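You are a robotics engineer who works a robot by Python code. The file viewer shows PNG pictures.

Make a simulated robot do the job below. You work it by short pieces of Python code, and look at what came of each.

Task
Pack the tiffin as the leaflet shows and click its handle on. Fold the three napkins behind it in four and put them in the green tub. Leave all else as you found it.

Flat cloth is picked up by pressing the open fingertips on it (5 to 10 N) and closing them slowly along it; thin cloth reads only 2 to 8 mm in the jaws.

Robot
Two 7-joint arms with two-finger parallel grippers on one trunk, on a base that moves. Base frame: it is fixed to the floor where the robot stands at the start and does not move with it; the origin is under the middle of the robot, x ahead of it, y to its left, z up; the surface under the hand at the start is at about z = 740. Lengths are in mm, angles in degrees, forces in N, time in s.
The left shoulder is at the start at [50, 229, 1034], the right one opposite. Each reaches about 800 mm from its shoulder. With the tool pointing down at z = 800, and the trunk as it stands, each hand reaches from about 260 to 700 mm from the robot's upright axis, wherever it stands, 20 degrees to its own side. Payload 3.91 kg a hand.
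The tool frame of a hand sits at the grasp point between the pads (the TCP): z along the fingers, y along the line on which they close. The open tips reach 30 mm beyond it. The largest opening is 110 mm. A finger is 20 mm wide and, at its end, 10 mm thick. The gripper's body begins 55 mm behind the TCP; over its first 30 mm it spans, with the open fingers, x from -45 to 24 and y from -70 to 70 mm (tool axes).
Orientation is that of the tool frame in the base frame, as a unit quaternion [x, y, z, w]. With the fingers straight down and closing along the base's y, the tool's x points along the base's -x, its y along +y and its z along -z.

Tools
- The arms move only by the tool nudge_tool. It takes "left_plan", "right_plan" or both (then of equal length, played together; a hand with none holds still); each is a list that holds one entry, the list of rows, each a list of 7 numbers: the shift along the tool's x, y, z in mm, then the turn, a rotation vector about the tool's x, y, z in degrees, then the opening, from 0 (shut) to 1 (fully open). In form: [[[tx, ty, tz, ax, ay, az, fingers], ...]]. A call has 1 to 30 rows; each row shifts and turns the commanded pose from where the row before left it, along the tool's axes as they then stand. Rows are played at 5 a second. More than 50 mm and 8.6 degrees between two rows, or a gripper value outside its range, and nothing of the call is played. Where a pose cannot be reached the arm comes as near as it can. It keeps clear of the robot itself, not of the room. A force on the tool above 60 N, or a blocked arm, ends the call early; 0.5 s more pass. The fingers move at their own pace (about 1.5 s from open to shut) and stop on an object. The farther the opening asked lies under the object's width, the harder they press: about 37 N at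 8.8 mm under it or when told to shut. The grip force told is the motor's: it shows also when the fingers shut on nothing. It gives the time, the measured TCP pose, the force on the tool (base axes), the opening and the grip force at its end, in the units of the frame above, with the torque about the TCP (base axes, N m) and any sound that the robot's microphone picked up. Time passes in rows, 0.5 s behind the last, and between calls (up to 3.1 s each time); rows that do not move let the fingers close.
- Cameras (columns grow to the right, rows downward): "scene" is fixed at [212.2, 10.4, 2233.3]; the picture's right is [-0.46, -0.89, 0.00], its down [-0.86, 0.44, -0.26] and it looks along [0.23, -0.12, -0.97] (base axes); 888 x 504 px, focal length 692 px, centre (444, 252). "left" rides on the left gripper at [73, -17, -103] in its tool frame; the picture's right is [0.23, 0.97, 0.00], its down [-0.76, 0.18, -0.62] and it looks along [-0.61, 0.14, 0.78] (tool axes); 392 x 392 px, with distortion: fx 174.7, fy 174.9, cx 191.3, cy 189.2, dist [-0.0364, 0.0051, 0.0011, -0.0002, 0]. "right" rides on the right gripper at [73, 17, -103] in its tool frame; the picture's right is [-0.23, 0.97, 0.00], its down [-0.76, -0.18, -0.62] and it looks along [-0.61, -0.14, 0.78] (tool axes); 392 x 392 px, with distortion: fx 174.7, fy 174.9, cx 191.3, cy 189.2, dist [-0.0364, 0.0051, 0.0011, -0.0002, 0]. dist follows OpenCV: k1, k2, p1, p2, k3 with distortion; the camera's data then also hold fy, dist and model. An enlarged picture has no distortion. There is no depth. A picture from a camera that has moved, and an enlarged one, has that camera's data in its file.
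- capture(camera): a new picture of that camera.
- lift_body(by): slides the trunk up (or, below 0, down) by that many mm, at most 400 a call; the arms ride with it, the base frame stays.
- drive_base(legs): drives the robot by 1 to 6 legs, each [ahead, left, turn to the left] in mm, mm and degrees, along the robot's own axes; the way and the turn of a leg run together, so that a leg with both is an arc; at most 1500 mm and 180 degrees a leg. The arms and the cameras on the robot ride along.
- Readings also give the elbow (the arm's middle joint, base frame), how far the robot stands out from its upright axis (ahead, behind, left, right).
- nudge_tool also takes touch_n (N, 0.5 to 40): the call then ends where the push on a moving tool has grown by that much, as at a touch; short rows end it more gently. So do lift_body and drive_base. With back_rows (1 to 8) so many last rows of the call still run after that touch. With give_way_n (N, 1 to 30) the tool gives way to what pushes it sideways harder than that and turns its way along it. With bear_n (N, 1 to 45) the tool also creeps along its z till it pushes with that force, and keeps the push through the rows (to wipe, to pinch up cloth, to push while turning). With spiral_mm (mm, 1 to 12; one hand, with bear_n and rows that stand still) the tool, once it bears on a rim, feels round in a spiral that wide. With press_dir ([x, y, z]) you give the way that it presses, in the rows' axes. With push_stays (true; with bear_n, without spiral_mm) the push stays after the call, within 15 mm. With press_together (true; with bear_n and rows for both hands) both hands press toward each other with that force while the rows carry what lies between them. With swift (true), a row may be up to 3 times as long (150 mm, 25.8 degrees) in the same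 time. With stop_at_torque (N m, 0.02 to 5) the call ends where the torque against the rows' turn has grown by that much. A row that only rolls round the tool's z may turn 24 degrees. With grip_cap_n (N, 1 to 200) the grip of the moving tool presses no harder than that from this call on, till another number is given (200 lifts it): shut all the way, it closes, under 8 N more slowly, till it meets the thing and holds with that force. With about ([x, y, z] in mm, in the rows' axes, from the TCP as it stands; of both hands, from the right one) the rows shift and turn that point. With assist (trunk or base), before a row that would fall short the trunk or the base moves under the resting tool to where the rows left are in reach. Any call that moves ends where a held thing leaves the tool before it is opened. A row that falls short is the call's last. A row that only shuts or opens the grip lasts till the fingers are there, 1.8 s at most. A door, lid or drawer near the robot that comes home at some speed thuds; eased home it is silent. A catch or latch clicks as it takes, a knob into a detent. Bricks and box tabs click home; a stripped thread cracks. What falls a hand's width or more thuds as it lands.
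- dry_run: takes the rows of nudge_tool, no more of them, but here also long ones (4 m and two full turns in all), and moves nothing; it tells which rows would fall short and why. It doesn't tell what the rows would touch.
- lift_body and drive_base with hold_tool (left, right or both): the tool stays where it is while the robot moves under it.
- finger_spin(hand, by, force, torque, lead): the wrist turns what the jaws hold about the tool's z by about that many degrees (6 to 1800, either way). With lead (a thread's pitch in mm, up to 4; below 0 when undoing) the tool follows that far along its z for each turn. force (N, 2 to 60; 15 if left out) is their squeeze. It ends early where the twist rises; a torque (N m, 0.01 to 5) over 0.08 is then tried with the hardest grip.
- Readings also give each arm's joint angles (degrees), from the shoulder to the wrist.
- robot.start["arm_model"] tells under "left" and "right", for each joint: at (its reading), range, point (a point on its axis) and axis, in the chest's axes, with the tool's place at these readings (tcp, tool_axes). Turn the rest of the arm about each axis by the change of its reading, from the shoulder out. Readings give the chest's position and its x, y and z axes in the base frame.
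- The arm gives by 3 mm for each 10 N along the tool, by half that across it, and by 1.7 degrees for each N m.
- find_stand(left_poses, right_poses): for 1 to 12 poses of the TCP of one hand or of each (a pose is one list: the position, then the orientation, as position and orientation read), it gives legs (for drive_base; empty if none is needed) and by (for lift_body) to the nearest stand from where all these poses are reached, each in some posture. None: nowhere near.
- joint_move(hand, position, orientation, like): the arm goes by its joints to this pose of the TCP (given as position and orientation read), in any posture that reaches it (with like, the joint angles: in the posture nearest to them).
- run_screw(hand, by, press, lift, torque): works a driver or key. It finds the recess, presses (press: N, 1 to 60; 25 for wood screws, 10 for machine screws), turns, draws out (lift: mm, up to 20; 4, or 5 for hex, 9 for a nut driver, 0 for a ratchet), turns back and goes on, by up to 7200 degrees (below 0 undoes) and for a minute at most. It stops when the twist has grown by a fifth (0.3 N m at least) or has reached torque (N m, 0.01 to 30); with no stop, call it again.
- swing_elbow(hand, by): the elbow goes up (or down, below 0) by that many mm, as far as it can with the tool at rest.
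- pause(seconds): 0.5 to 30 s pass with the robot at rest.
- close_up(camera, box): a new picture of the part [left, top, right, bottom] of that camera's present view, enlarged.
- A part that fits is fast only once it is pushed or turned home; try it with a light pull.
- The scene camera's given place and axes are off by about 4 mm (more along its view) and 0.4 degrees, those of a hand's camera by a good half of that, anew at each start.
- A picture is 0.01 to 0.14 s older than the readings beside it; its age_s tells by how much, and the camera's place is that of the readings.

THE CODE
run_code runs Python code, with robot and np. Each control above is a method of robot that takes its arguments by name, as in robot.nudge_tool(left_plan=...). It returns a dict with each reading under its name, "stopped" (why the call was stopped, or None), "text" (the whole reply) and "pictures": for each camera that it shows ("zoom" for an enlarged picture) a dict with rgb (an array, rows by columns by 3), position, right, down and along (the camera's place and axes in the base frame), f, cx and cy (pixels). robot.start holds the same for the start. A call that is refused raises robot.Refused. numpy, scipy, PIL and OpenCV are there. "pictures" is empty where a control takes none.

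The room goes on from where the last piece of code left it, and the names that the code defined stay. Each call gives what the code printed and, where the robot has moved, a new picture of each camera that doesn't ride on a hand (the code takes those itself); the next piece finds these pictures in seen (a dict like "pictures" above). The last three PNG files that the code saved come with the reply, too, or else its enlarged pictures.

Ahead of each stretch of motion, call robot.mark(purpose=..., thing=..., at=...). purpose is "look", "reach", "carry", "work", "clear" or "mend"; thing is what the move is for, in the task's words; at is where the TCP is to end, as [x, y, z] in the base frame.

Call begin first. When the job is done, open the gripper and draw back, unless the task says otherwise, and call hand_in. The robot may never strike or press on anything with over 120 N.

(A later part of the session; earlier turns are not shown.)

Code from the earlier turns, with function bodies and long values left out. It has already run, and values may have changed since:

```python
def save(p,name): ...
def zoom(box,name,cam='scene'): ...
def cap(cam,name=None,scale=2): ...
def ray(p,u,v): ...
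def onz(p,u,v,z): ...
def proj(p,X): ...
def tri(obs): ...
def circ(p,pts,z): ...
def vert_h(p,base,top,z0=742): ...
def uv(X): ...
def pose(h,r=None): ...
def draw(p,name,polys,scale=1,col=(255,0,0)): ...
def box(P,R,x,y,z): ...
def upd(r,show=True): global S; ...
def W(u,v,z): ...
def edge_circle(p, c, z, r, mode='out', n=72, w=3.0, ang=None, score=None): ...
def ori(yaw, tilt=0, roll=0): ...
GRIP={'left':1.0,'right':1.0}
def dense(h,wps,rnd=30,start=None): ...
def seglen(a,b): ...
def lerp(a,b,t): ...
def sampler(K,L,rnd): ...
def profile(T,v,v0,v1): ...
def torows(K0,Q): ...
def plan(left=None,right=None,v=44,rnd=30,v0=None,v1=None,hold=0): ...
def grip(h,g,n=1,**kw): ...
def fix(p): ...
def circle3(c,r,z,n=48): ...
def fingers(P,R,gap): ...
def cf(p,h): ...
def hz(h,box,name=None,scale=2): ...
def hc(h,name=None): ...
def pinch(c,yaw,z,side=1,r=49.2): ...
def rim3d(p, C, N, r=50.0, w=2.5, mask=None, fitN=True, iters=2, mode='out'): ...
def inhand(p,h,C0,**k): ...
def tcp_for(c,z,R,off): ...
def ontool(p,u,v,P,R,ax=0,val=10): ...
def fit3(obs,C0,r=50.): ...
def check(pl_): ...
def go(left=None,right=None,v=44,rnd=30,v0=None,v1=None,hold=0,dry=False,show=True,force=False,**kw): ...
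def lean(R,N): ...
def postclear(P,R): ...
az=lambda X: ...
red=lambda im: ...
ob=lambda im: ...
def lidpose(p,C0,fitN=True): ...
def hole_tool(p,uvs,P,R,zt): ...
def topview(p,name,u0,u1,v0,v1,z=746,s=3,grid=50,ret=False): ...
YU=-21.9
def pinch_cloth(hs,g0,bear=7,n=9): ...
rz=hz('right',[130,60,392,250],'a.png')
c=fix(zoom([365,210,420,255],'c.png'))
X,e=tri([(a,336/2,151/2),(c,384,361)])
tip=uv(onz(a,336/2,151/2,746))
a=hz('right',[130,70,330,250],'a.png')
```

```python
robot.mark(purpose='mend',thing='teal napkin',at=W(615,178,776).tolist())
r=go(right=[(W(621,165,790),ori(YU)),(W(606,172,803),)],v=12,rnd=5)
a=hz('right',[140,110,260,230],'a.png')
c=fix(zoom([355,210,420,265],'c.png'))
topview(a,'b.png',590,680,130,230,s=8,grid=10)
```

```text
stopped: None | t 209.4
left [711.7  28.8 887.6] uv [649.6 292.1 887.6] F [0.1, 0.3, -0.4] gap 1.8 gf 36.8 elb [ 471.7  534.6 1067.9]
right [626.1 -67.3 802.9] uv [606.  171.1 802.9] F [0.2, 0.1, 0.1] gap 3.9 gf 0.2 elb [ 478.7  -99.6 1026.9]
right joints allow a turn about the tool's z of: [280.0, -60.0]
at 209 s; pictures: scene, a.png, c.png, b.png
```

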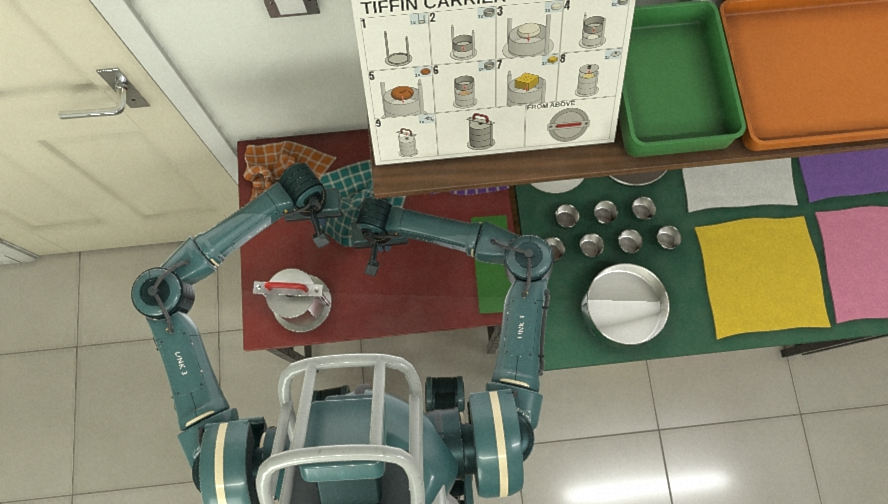

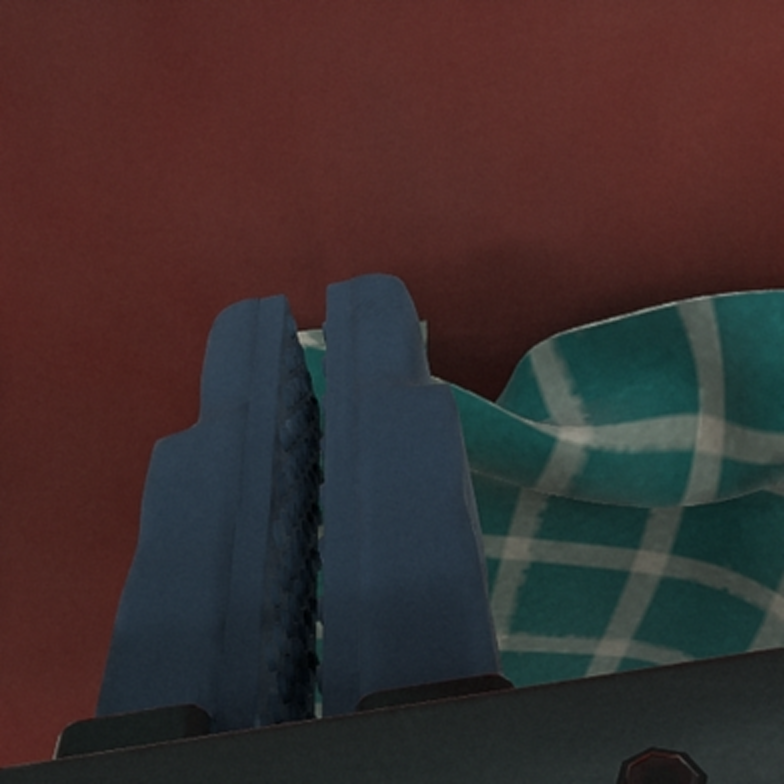

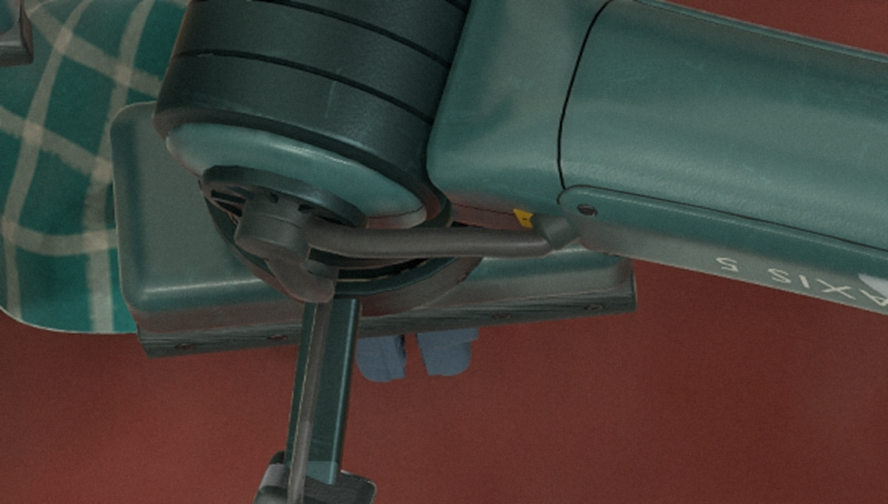

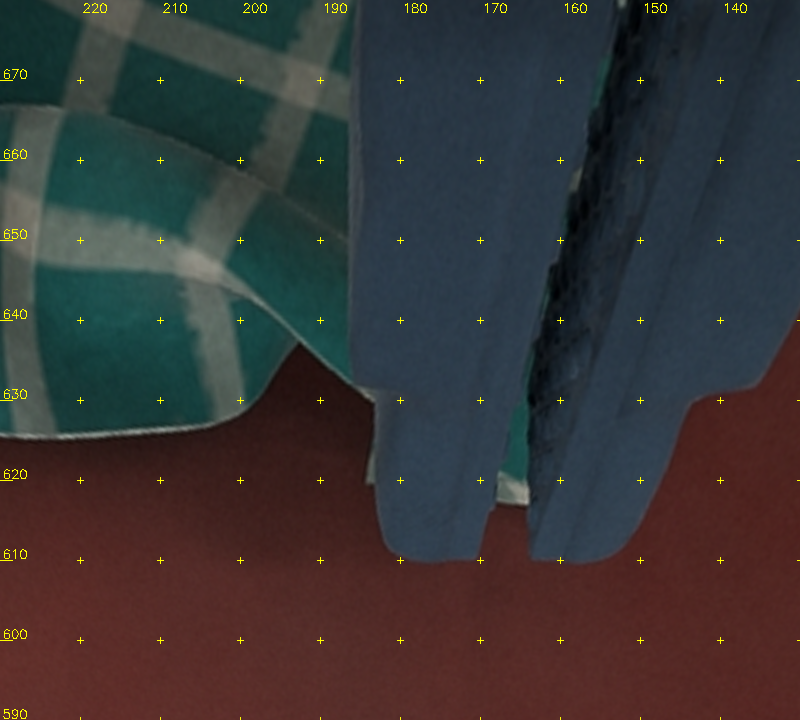

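```python
RR=ori(YU-15)
r=go(right=[(W(615,170,818),ori(YU-5),0.2),(W(662,163,815),RR,0.265)],v=20,rnd=10)
a=hz('right',[110,80,290,240],'a.png')
topview(a,'b.png',600,740,100,240,s=6,grid=20)
```

```text
stopped: None | t 211.2
left [711.7  28.7 887.6] uv [649.7 292.1 887.6] F [-0.1, 0.4, -0.3] gap 1.8 gf 37.1 elb [ 471.7  534.6 1067.9]
right [675.1 -96.1 814.8] uv [662.2 162.6 814.8] F [0.0, 0.0, 0.2] gap 28.8 gf 0.0 elb [ 483.7  -77.2 1029.8]
right joints allow a turn about the tool's z of: [280.0, -60.0]
at 211 s; pictures: scene, a.png, b.png
```

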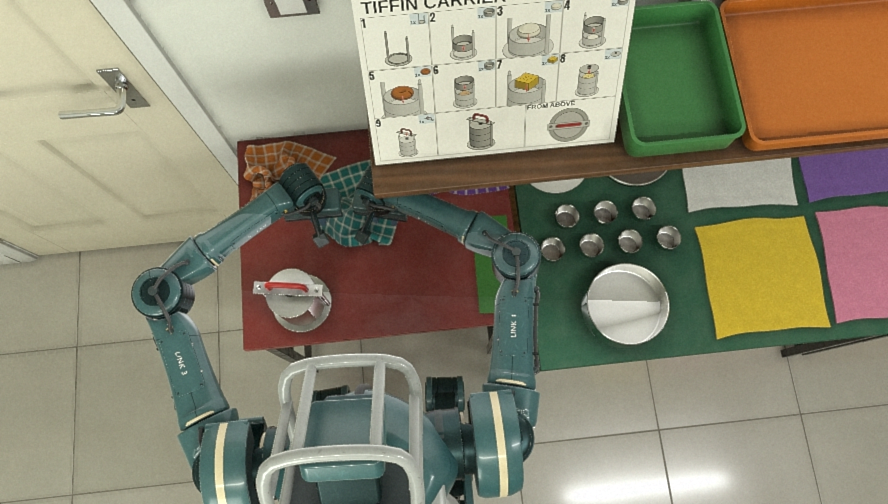

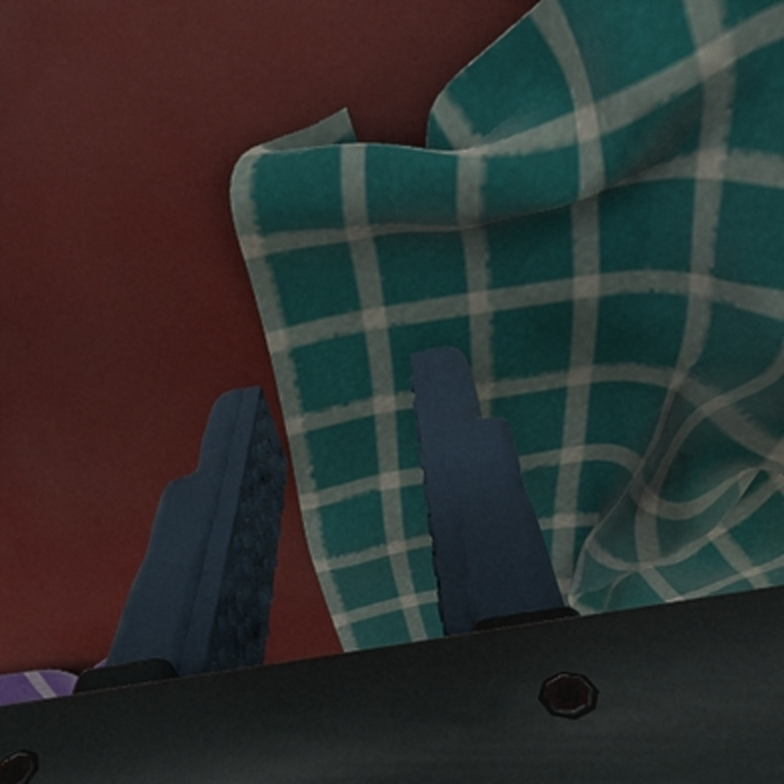

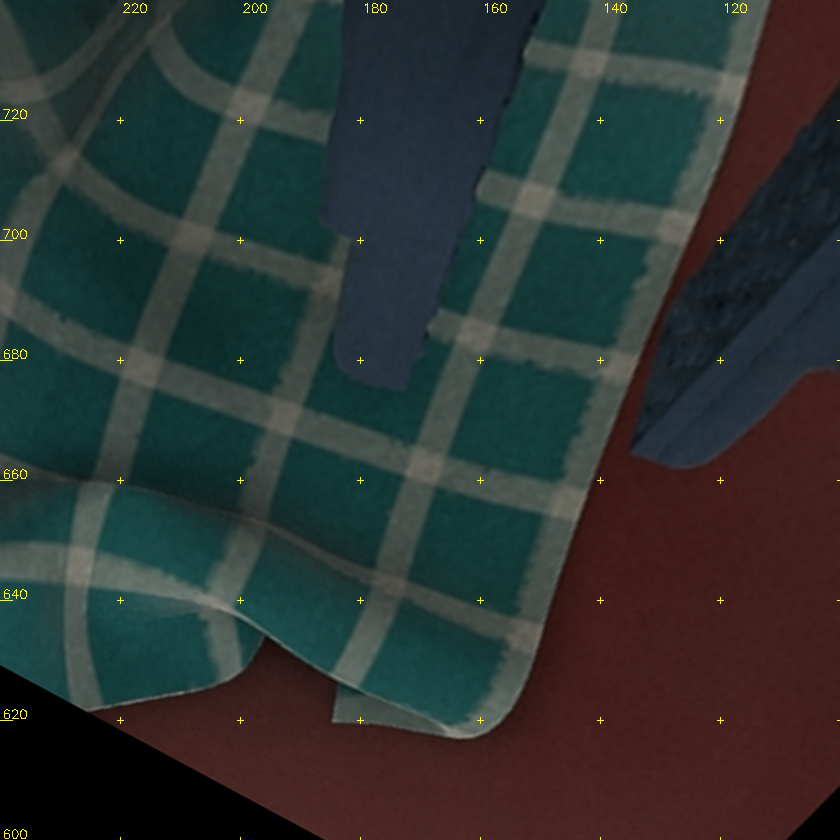

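```python
def touch(hs,g,n=8,step=2,f=3):
    hs=[hs] if isinstance(hs,str) else hs
    r=robot.nudge_tool(**{h+'_plan':[[[0,0,step,0,0,0,g]]*n] for h in hs},touch_n=f)
    for h in hs: GRIP[h]=g
    return upd(r)
def pinch_cloth(hs,g0,bear=7,n=4):
    hs=[hs] if isinstance(hs,str) else hs
    gs=list(np.linspace(g0,0.0,n+1)[1:])
    kw={h+'_plan':[[[0,0,0,0,0,0,float(g0)]]+[[0,0,0,0,0,0,float(g)] for g in gs]] for h in hs}
    r=upd(robot.nudge_tool(**kw,bear_n=bear))
    for h in hs: GRIP[h]=0.0
    return r
RR=ori(YU-19)
r=go(right=[(W(668,166,783),RR,0.265)],v=16,v1=6,show=False)
r=touch('right',0.265)
r=pinch_cloth('right',0.265)
r=go(right=[(W(664,162,800),RR),(W(660,140,836),ori(YU-8))],v=20,v0=8,rnd=8,hold=1)
a=hz('right',[90,40,330,260],'a.png')
b=hz('left',[0,40,260,240],'b.png')
```

```text
stopped: stopped in row 5 (right hand): the force on the tool changed by as much as was asked; the commanded pose now lies on the row's line, as far along as the tool got | t 213.7
left [711.7  28.8 887.6] uv [649.6 292.1 887.6] F [0.0, 0.3, -0.2] gap 1.8 gf 37.0 elb [ 471.7  534.6 1067.9]
right [681.6 -94.4 777.1] uv [667.6 166.6 777.1] F [-0.1, -0.2, 0.8] gap 28.8 gf 0.1 elb [ 484.9  -67.1 1010.9]
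right joints allow a turn about the tool's z of: [280.0, -60.0] stopped in row 5 (right hand): the force on the tool changed by as much as was asked; the commanded pose now lies on the row's line, as far along as the tool got
stopped: None | t 215.7
left [711.4  29.1 888. ] uv [649.2 292.3 888. ] F [-0.1, 0.4, -0.1] gap 1.8 gf 36.6 elb [ 471.7  534.6 1067.9]
right [682.1 -94.2 776.9] uv [668.  167.  776.9] F [-0.4, 0.7, 7.8] gap 1.8 gf 37.2 elb [ 484.5  -68.1 1009.9]
right joints allow a turn about the tool's z of: [280.0, -60.0]
stopped: None | t 217.3
left [711.7  28.8 887.7] uv [649.6 292.1 887.7] F [-0.1, 0.2, -0.2] gap 1.8 gf 37.6 elb [ 471.7  534.6 1067.9]
right [ 664.4 -116.6  833. ] uv [660.  139.6 833. ] F [-0.1, 0.1, -0.1] gap 1.8 gf 36.9 elb [ 478.6  -99.9 1039.1]
right joints allow a turn about the tool's z of: [290.0, -50.0]
at 218 s; pictures: scene, a.png, b.png
```

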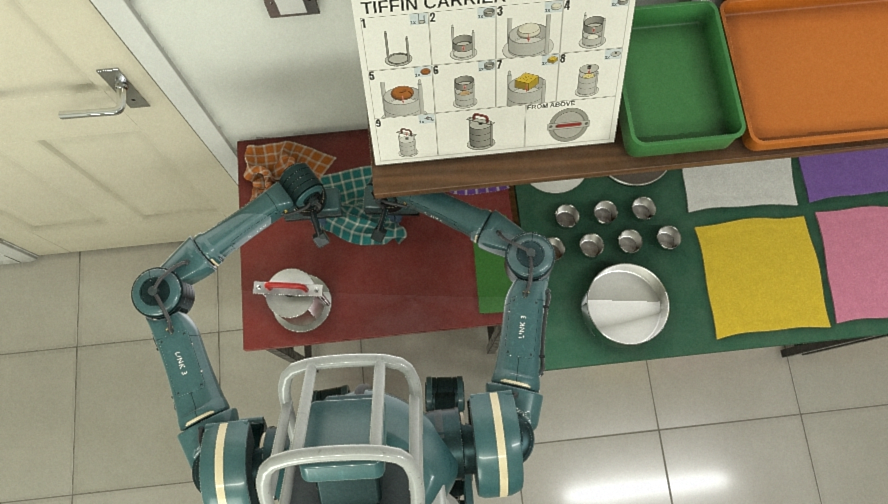

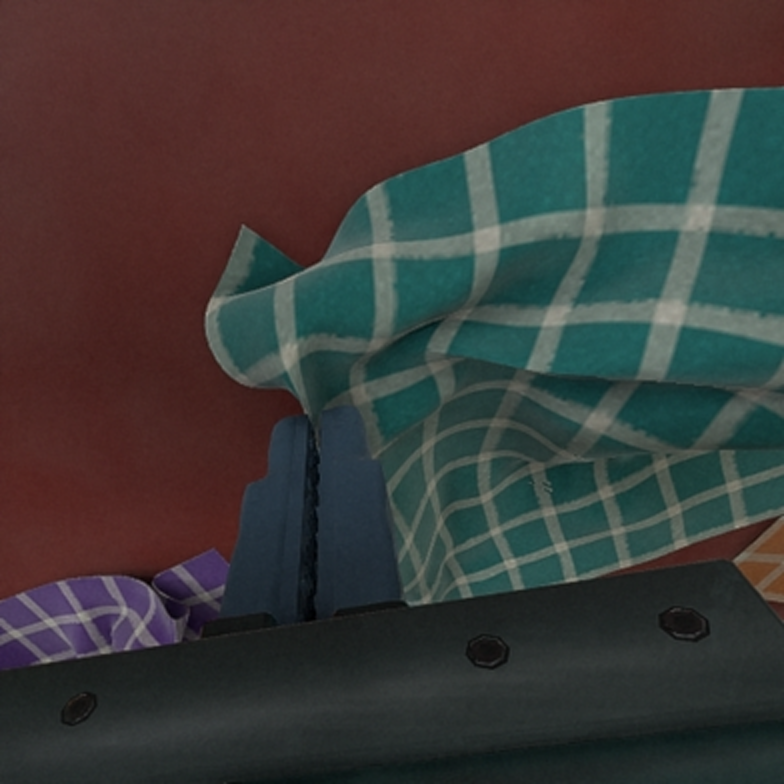

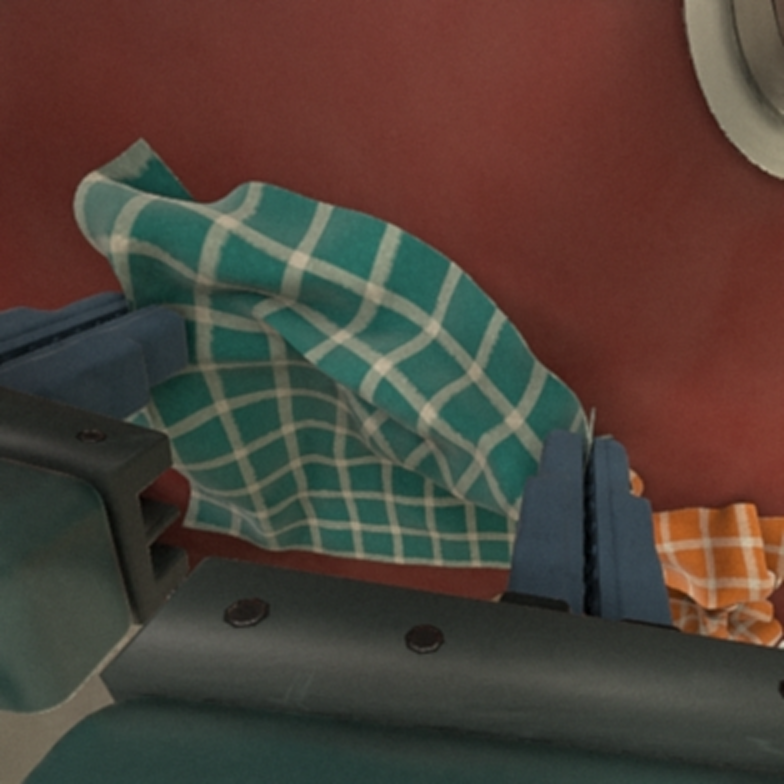

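```python
for nm,qa,qb in [('tip',(244,226),(141,139)),('side1',(212,300),(95,177)),('x11',(284,285),(137,196)),('x12',(290,357),(122,245)),('near2',(372,188),(258,183)),('near3',(475,147),(325,205)),('x21',(380,250),(222,226))]:
    X,e=tri([(a,qa[0]/2,qa[1]/2),(b,qb[0]/2,qb[1]/2)]);print(nm,uv(X),e)
c=fix(zoom([360,205,425,260],'c.png'))
```

```text
tip [607.3 139.3 785.2] [0.3, 0.3]
side1 [619.8 124.8 789.6] [1.1, 1.1]
x11 [619.6 145.8 803.1] [0.5, 0.5]
x12 [633.4 141.5 809.2] [0.3, 0.3]
near2 [611.7 171.  780. ] [0.4, 0.4]
near3 [611.9 195.1 785.8] [0.5, 0.5]
x21 [621.8 168.6 801.1] [1.3, 1.3]
at 218 s; pictures: c.png
```

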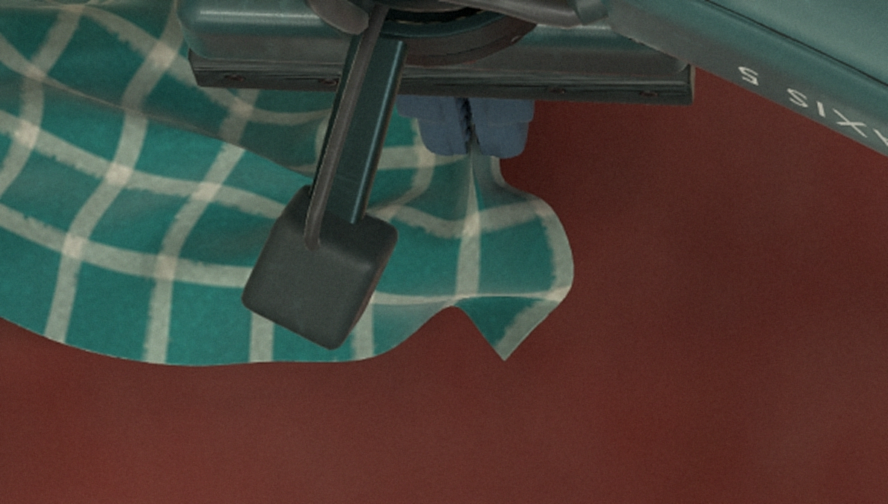

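```python
r=go(right=[(W(660,112,815),ori(YU)),(W(672,104,790),),(W(700,104,780),)],left=[(W(645,292,840),ori(YU)),(W(642,292,815),),(W(640,292,803),)],v=20,v0=10,rnd=10,show=False)
r=grip('right',0.265)
r=go(right=[(W(698,103,815),ori(YU)),(W(650,112,822),)],v=22,rnd=15)
a=hz('right',[110,80,330,240],'a.png')
topview(a,'b.png',600,740,50,220,s=5,grid=20)
b=hz('left',[0,60,200,240],'c.png')
```

```text
stopped: None | t 220.6
left [703.2  32.1 802.4] uv [640.5 292.  802.4] F [0.2, 0.4, 0.0] gap 1.8 gf 36.9 elb [ 472.1  538.6 1025.8]
right [ 688.3 -162.6  779.8] uv [699.3 105.8 779.8] F [-0.1, -0.1, -0.2] gap 28.8 gf 0.0 elb [ 479.   -95.2 1011. ]
right joints allow a turn about the tool's z of: [300.0, -30.0]
stopped: None | t 222.4
left [703.2  31.9 802.6] uv [640.6 291.9 802.6] F [0.3, 0.4, 0.0] gap 1.8 gf 37.1 elb [ 472.1  538.6 1025.8]
right [ 645.5 -140.1  822.3] uv [651.2 110.7 822.3] F [0.0, 0.1, 0.1] gap 28.8 gf 0.0 elb [ 470.2 -126.9 1033.9]
right joints allow a turn about the tool's z of: [290.0, -40.0]
at 222 s; pictures: scene, a.png, b.png, c.png
```

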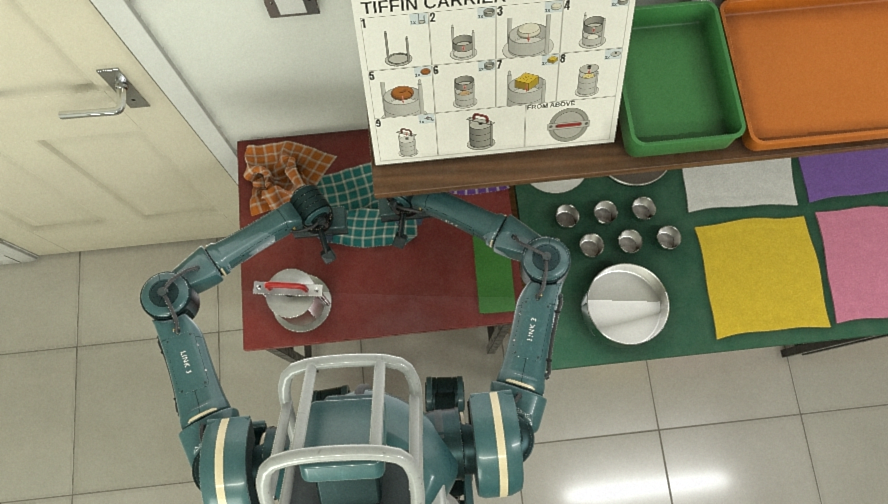

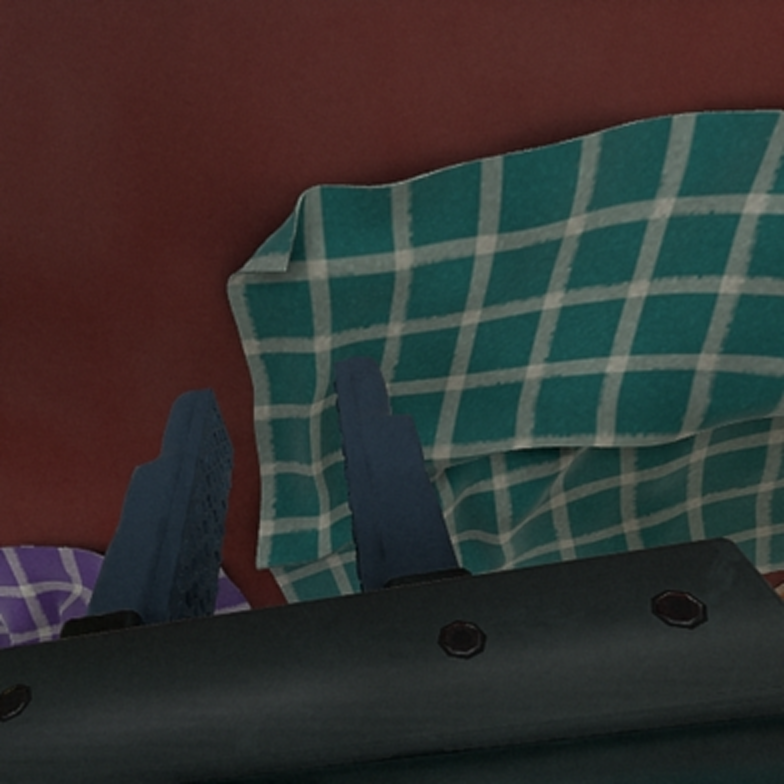

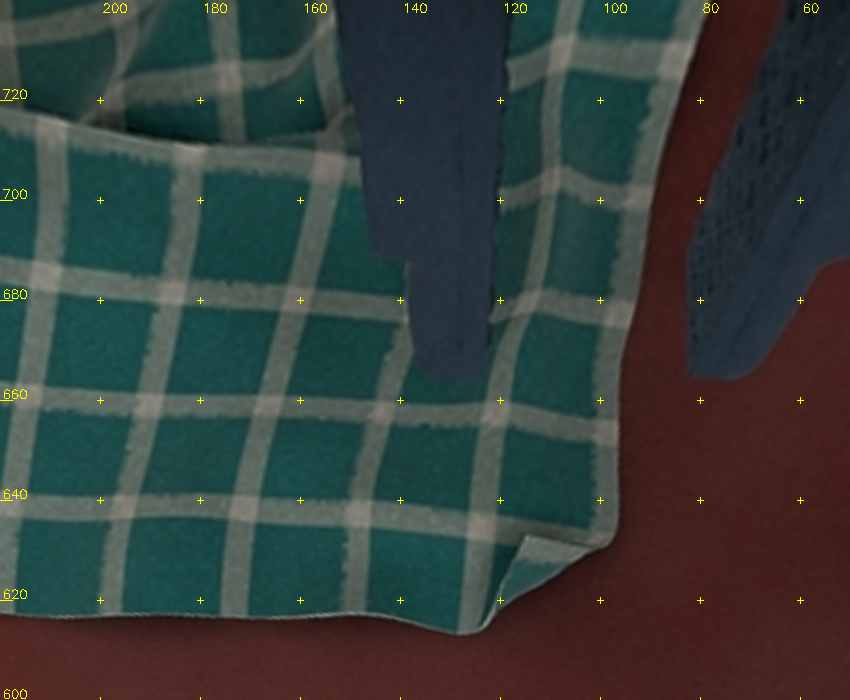

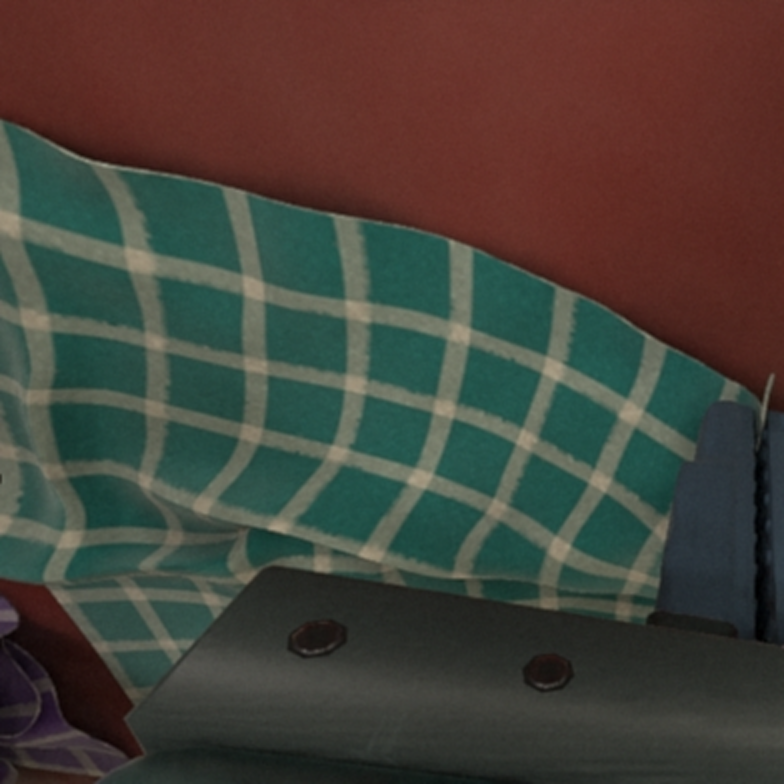

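```python
a=hz('right',[160,100,225,160],'a.png')
c=fix(zoom([390,222,430,255],'c.png'))
pl=hc('left','b.png')
```

```text
at 222 s; pictures: a.png, c.png, b.png
```

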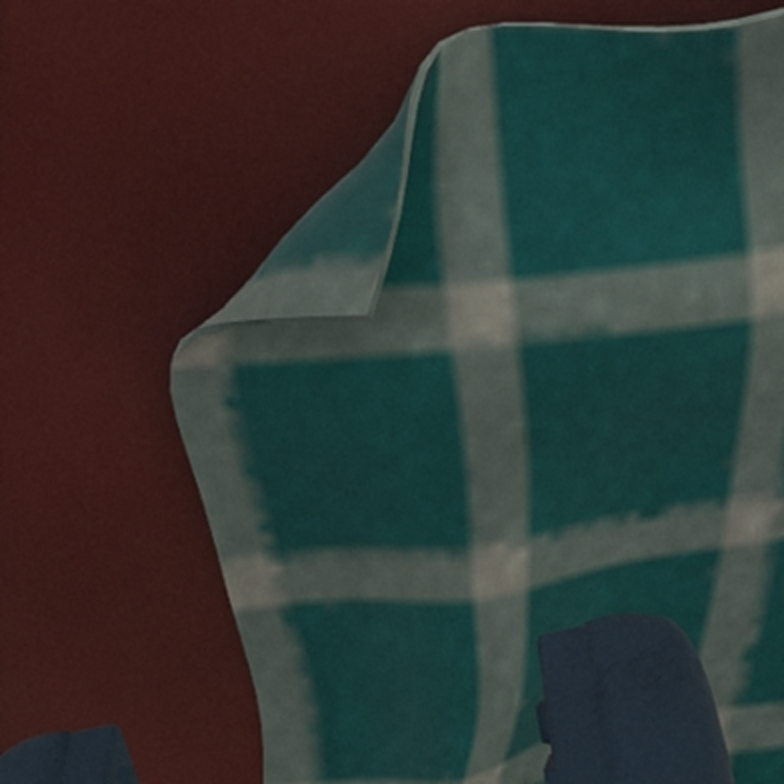

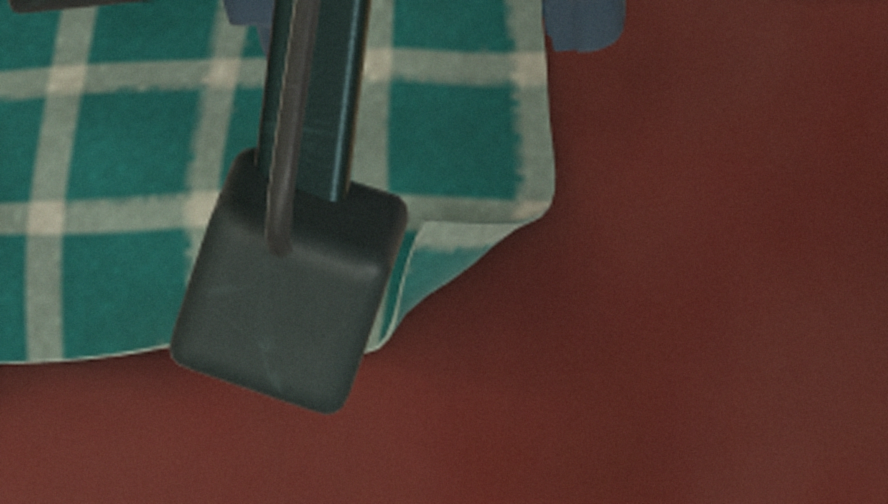

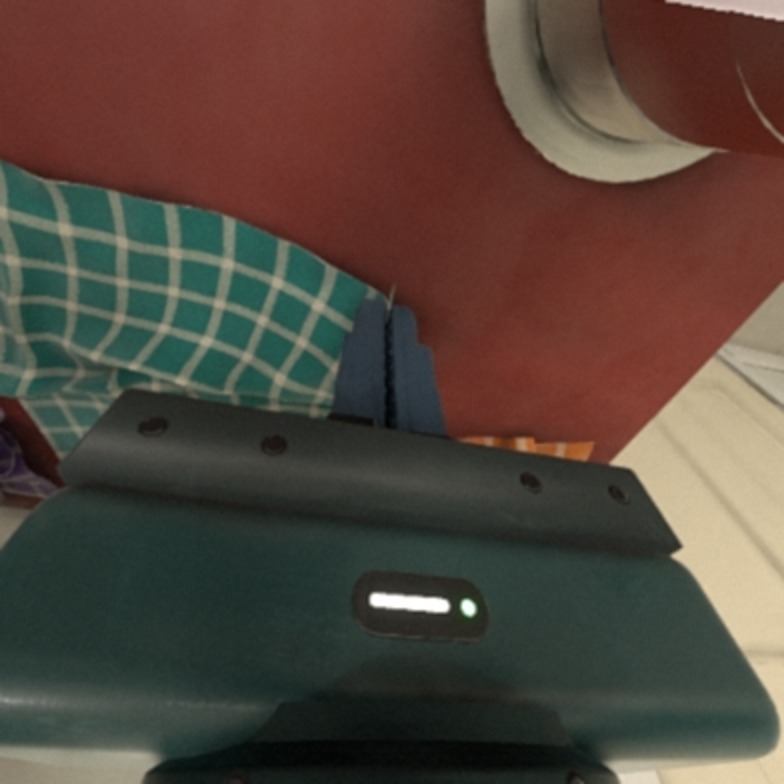

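```python
X,e=tri([(a,374/2,316/2),(c,419,222)]);print('ear tip',uv(X),e)
robot.mark(purpose='reach',thing='teal napkin',at=W(627,124,777).tolist())
r=go(right=[(W(629,148,808),ori(YU),0.265),(W(629,147,781),),(W(626,124,780.5),)],v=16,v1=6,rnd=5,show=False)
r=touch('right',0.265,n=5)
a=hz('right',[130,110,260,230],'a.png')
```

```text
ear tip [630.  115.5 751.7] [1.3, 1.3]
stopped: stopped in row 4 (right hand): the force on the tool changed by as much as was asked; the commanded pose now lies on the row's line, as far along as the tool got | t 225.9
left [703.2  31.9 802.6] uv [640.6 291.9 802.6] F [0.2, 0.3, -0.2] gap 1.8 gf 36.9 elb [ 472.1  538.6 1025.8]
right [ 627.3 -118.1  777.3] uv [626.1 124.4 777.3] F [-0.2, 0.3, 1.2] gap 28.8 gf 0.0 elb [ 468.4 -127.5 1012. ]
right joints allow a turn about the tool's z of: [290.0, -50.0] stopped in row 4 (right hand): the force on the tool changed by as much as was asked; the commanded pose now lies on the row's line, as far along as the tool got
at 226 s; pictures: scene, a.png
```

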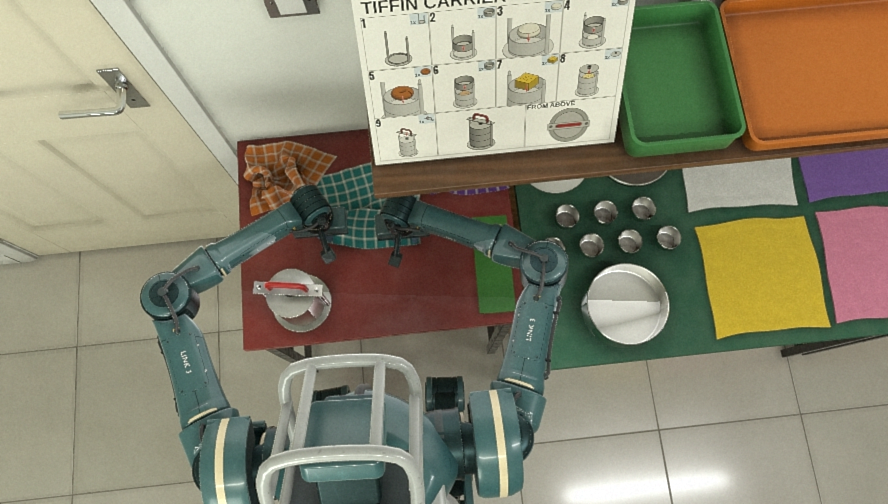

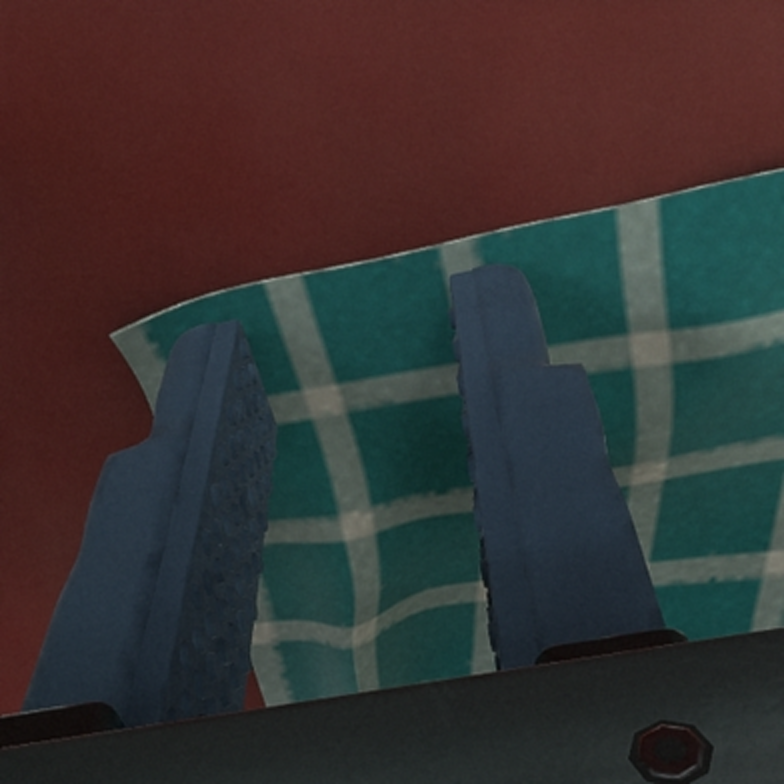

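```python
r=go(left=[(W(628,271,790),ori(YU))],v=14,show=False)
r=pinch_cloth('right',0.265)
a=hz('right',[130,90,392,250],'a.png')
b=hz('left',[0,60,260,240],'b.png')
```

```text
stopped: None | t 229.0
left [683.3  17.2 790.8] uv [627.6 270.8 790.8] F [0.2, 0.6, -0.4] gap 1.8 gf 37.0 elb [ 475.   526.1 1019.7]
right [ 627.8 -117.7  777.1] uv [626.4 124.9 777.1] F [-1.3, -0.6, 7.7] gap 1.6 gf 30.9 elb [ 468.4 -127.6 1011. ]
right joints allow a turn about the tool's z of: [290.0, -50.0]
at 229 s; pictures: scene, a.png, b.png
```

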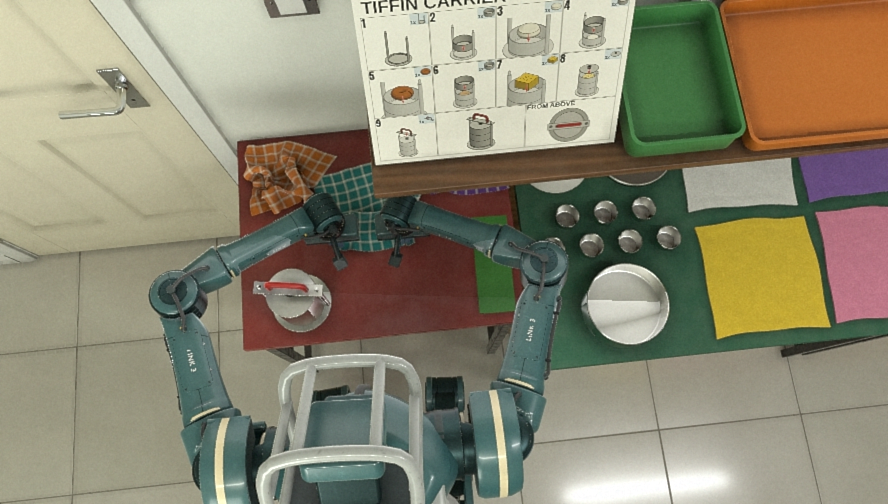

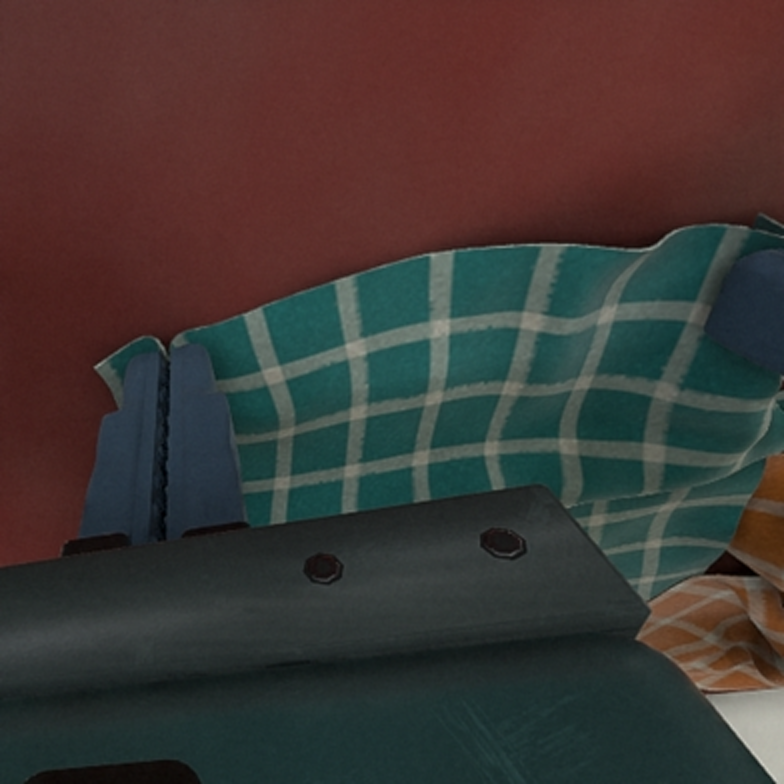

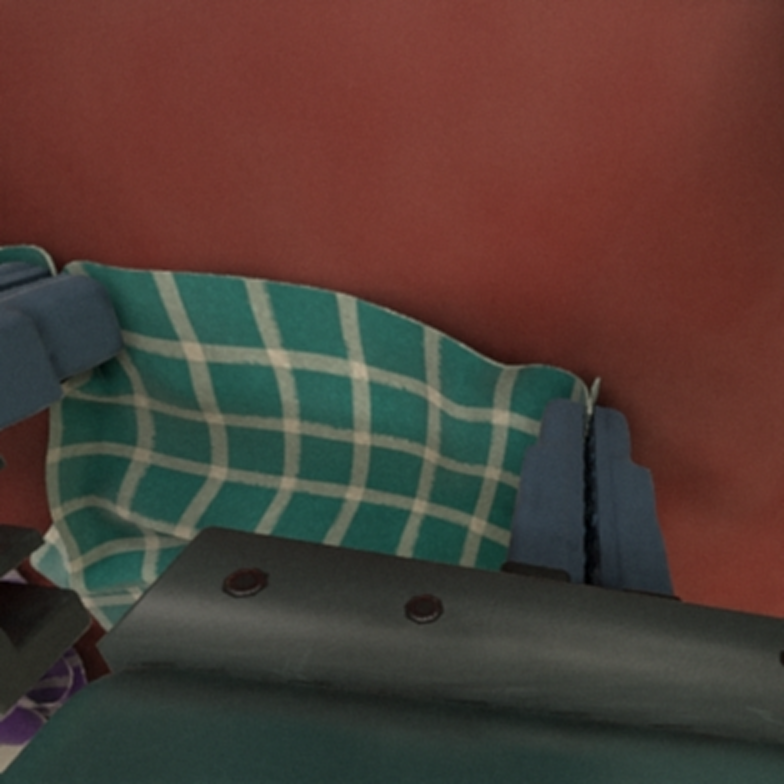

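```python
VC=110
def both(wps,half,vc=None,R=None,**kw):
    L=[];Rr=[]
    for w in wps:
        u,z=w[0],w[1]; c=w[2] if len(w)>2 and w[2] is not None else (vc if vc is not None else VC)
        Rm=w[3] if len(w)>3 else (R if R is not None else ori(YU))
        L.append((W(u,c+half,z),Rm));Rr.append((W(u,c-half,z),Rm))
    return go(left=L,right=Rr,**kw)
robot.mark(purpose='carry',thing='teal napkin',at=W(425,34,1025).tolist())
r=both([(620,800,195),(550,830,135),(425,875,VC)],75.5,v=30,v0=10,rnd=30,show=False)
if not r['stopped']: r=upd(robot.lift_body(by=150))
pl=hc('left','a.png');pr=hc('right','b.png')
```

```text
stopped: None | t 234.3
left [ 463.9   14.7 1024.1] uv [ 424.9  186.6 1024.1] F [0.1, 0.2, -0.3] gap 1.8 gf 36.4 elb [ 484.   482.3 1215.8]
right [ 406.9 -127.6 1020.7] uv [ 425.1   33.4 1020.7] F [0.0, 0.0, 0.1] gap 1.6 gf 30.7 elb [ 371.3 -261.6 1206.9]
at 235 s; pictures: scene, a.png, b.png
```

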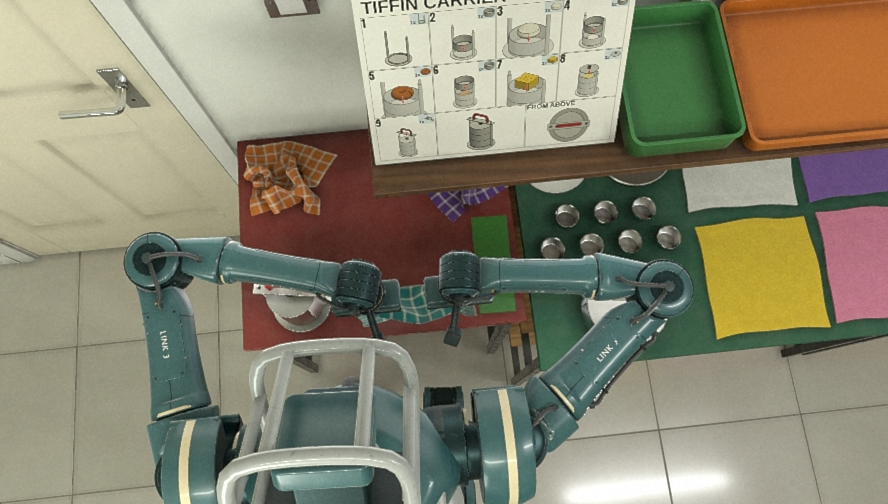

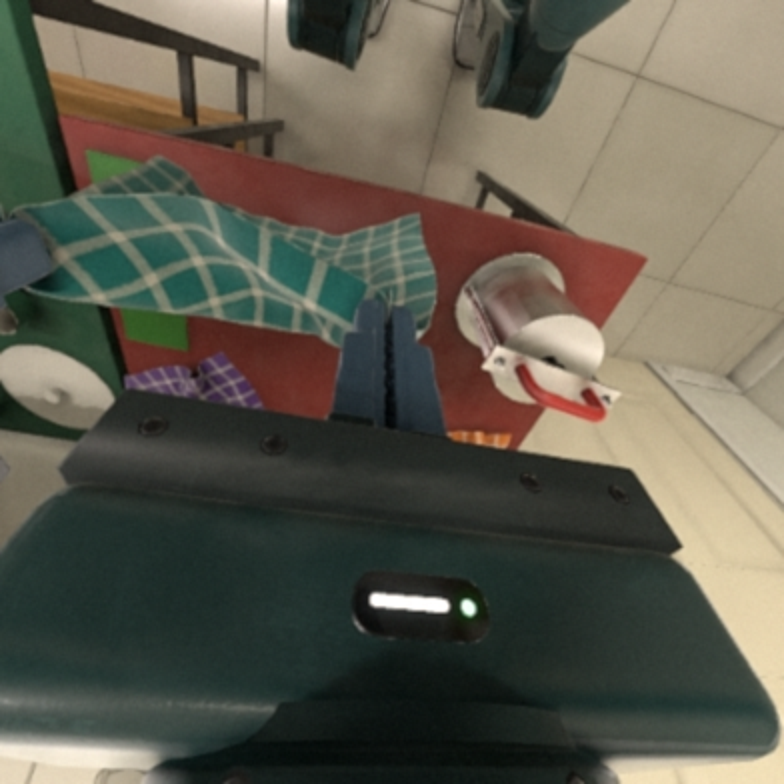

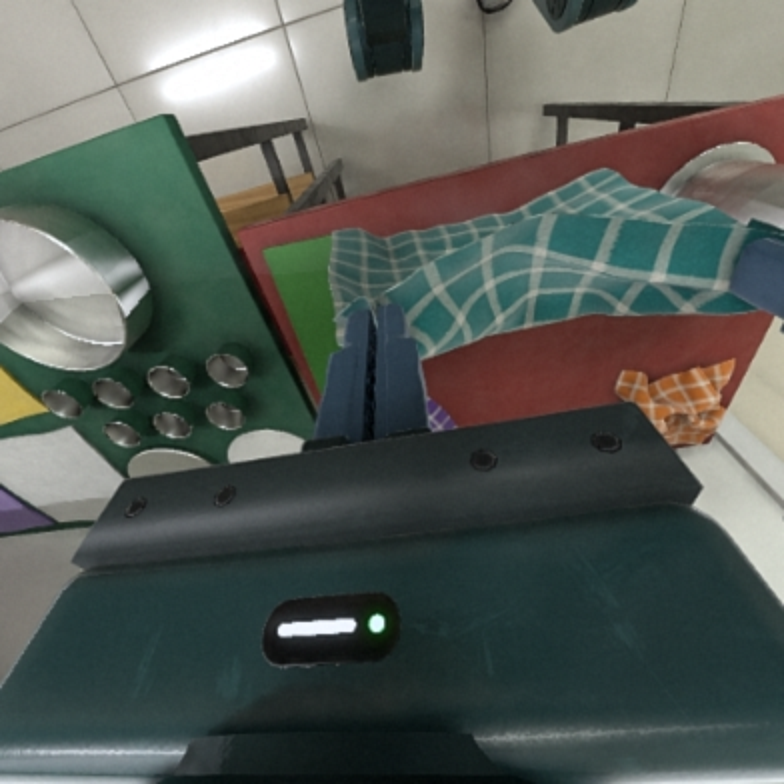

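```python
a=hz('left',[40,60,240,190],'a.png');b=hz('right',[150,60,350,190],'b.png')
for nm,qa,qb in [('L',(419,213),(608,168)),('R',(160,156),(335,232))]:
    X,e=tri([(pl,qa[0]/2,qa[1]/2),(pr,qb[0]/2,qb[1]/2)]);print(nm,uv(X),e)
c=fix(zoom([340,270,490,340],'c.png'))
```

```text
L [421.5 216.5 806.4] [5.1, 5.1]
R [433.1 -17.1 767.5] [4.1, 4.1]
at 236 s; pictures: a.png, b.png, c.png
```

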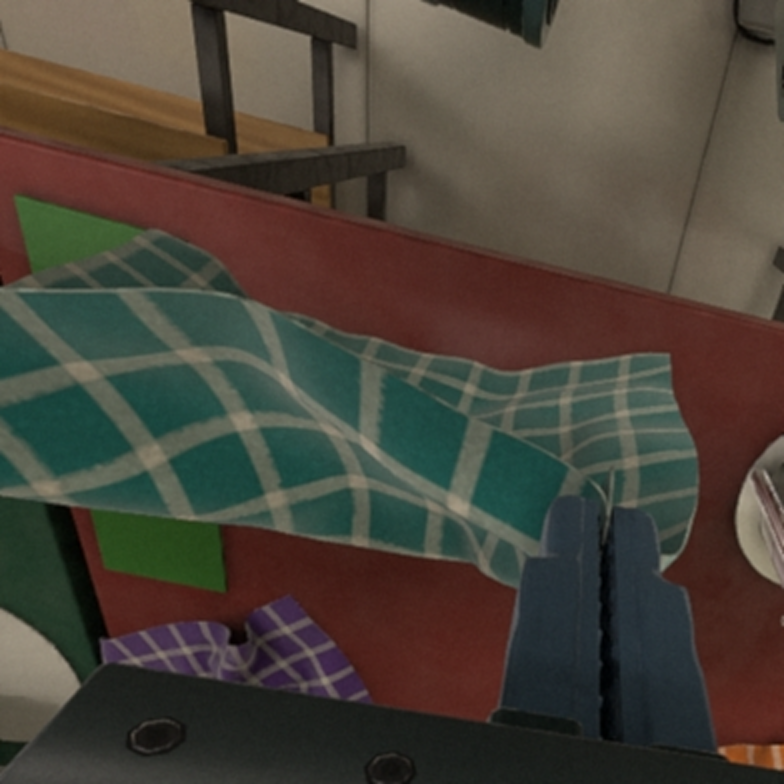

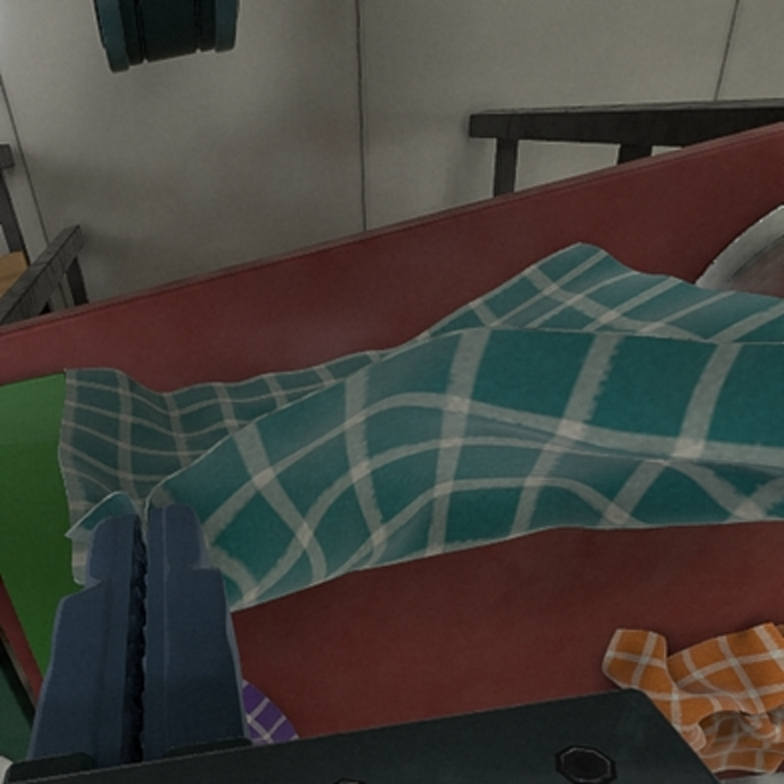

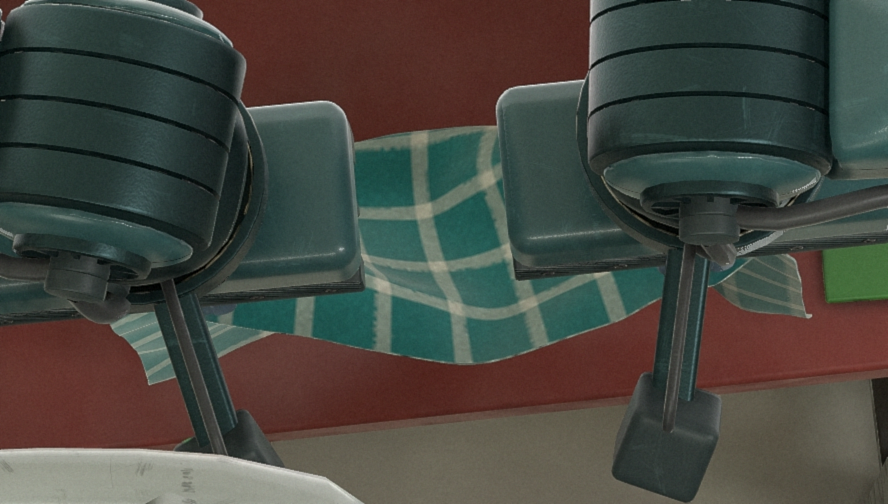

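```python
robot.mark(purpose='work',thing='teal napkin',at=W(528,34,872).tolist())
r=both([(436,988),(480,935),(528,872)],76,v=18,v0=8,rnd=20)
a=hz('left',[0,0,260,230]);b=hz('right',[130,0,392,230])
topview(a,'a.png',400,600,-40,260,s=3)
topview(b,'b.png',400,600,-40,260,s=3)
c=fix(zoom([330,240,490,340]));topview(c,'c.png',400,600,-40,260,s=3)
```

```text
stopped: None | t 239.4
left [559.5 -23.8 872.5] uv [528.  186.6 872.5] F [0.3, 0.4, -0.3] gap 1.8 gf 37.2 elb [ 481.8  475.  1136.1]
right [ 502.5 -165.3  872.6] uv [527.9  34.  872.6] F [-0.1, -0.2, 0.4] gap 1.6 gf 31.2 elb [ 403.1 -228.  1142.1]
left joints allow a turn about the tool's z of: [70.0, -290.0] right joints allow a turn about the tool's z of: [290.0, -60.0]
Traceback (most recent call last):
  File "code109", line 7, in <module>
    c=fix(zoom([330,240,490,340]));topview(c,'c.png',400,600,-40,260,s=3)
          ~~~~^^^^^^^^^^^^^^^^^^^
TypeError: zoom() missing 1 required positional argument: 'name'
at 240 s; pictures: scene, a.png, b.png
```

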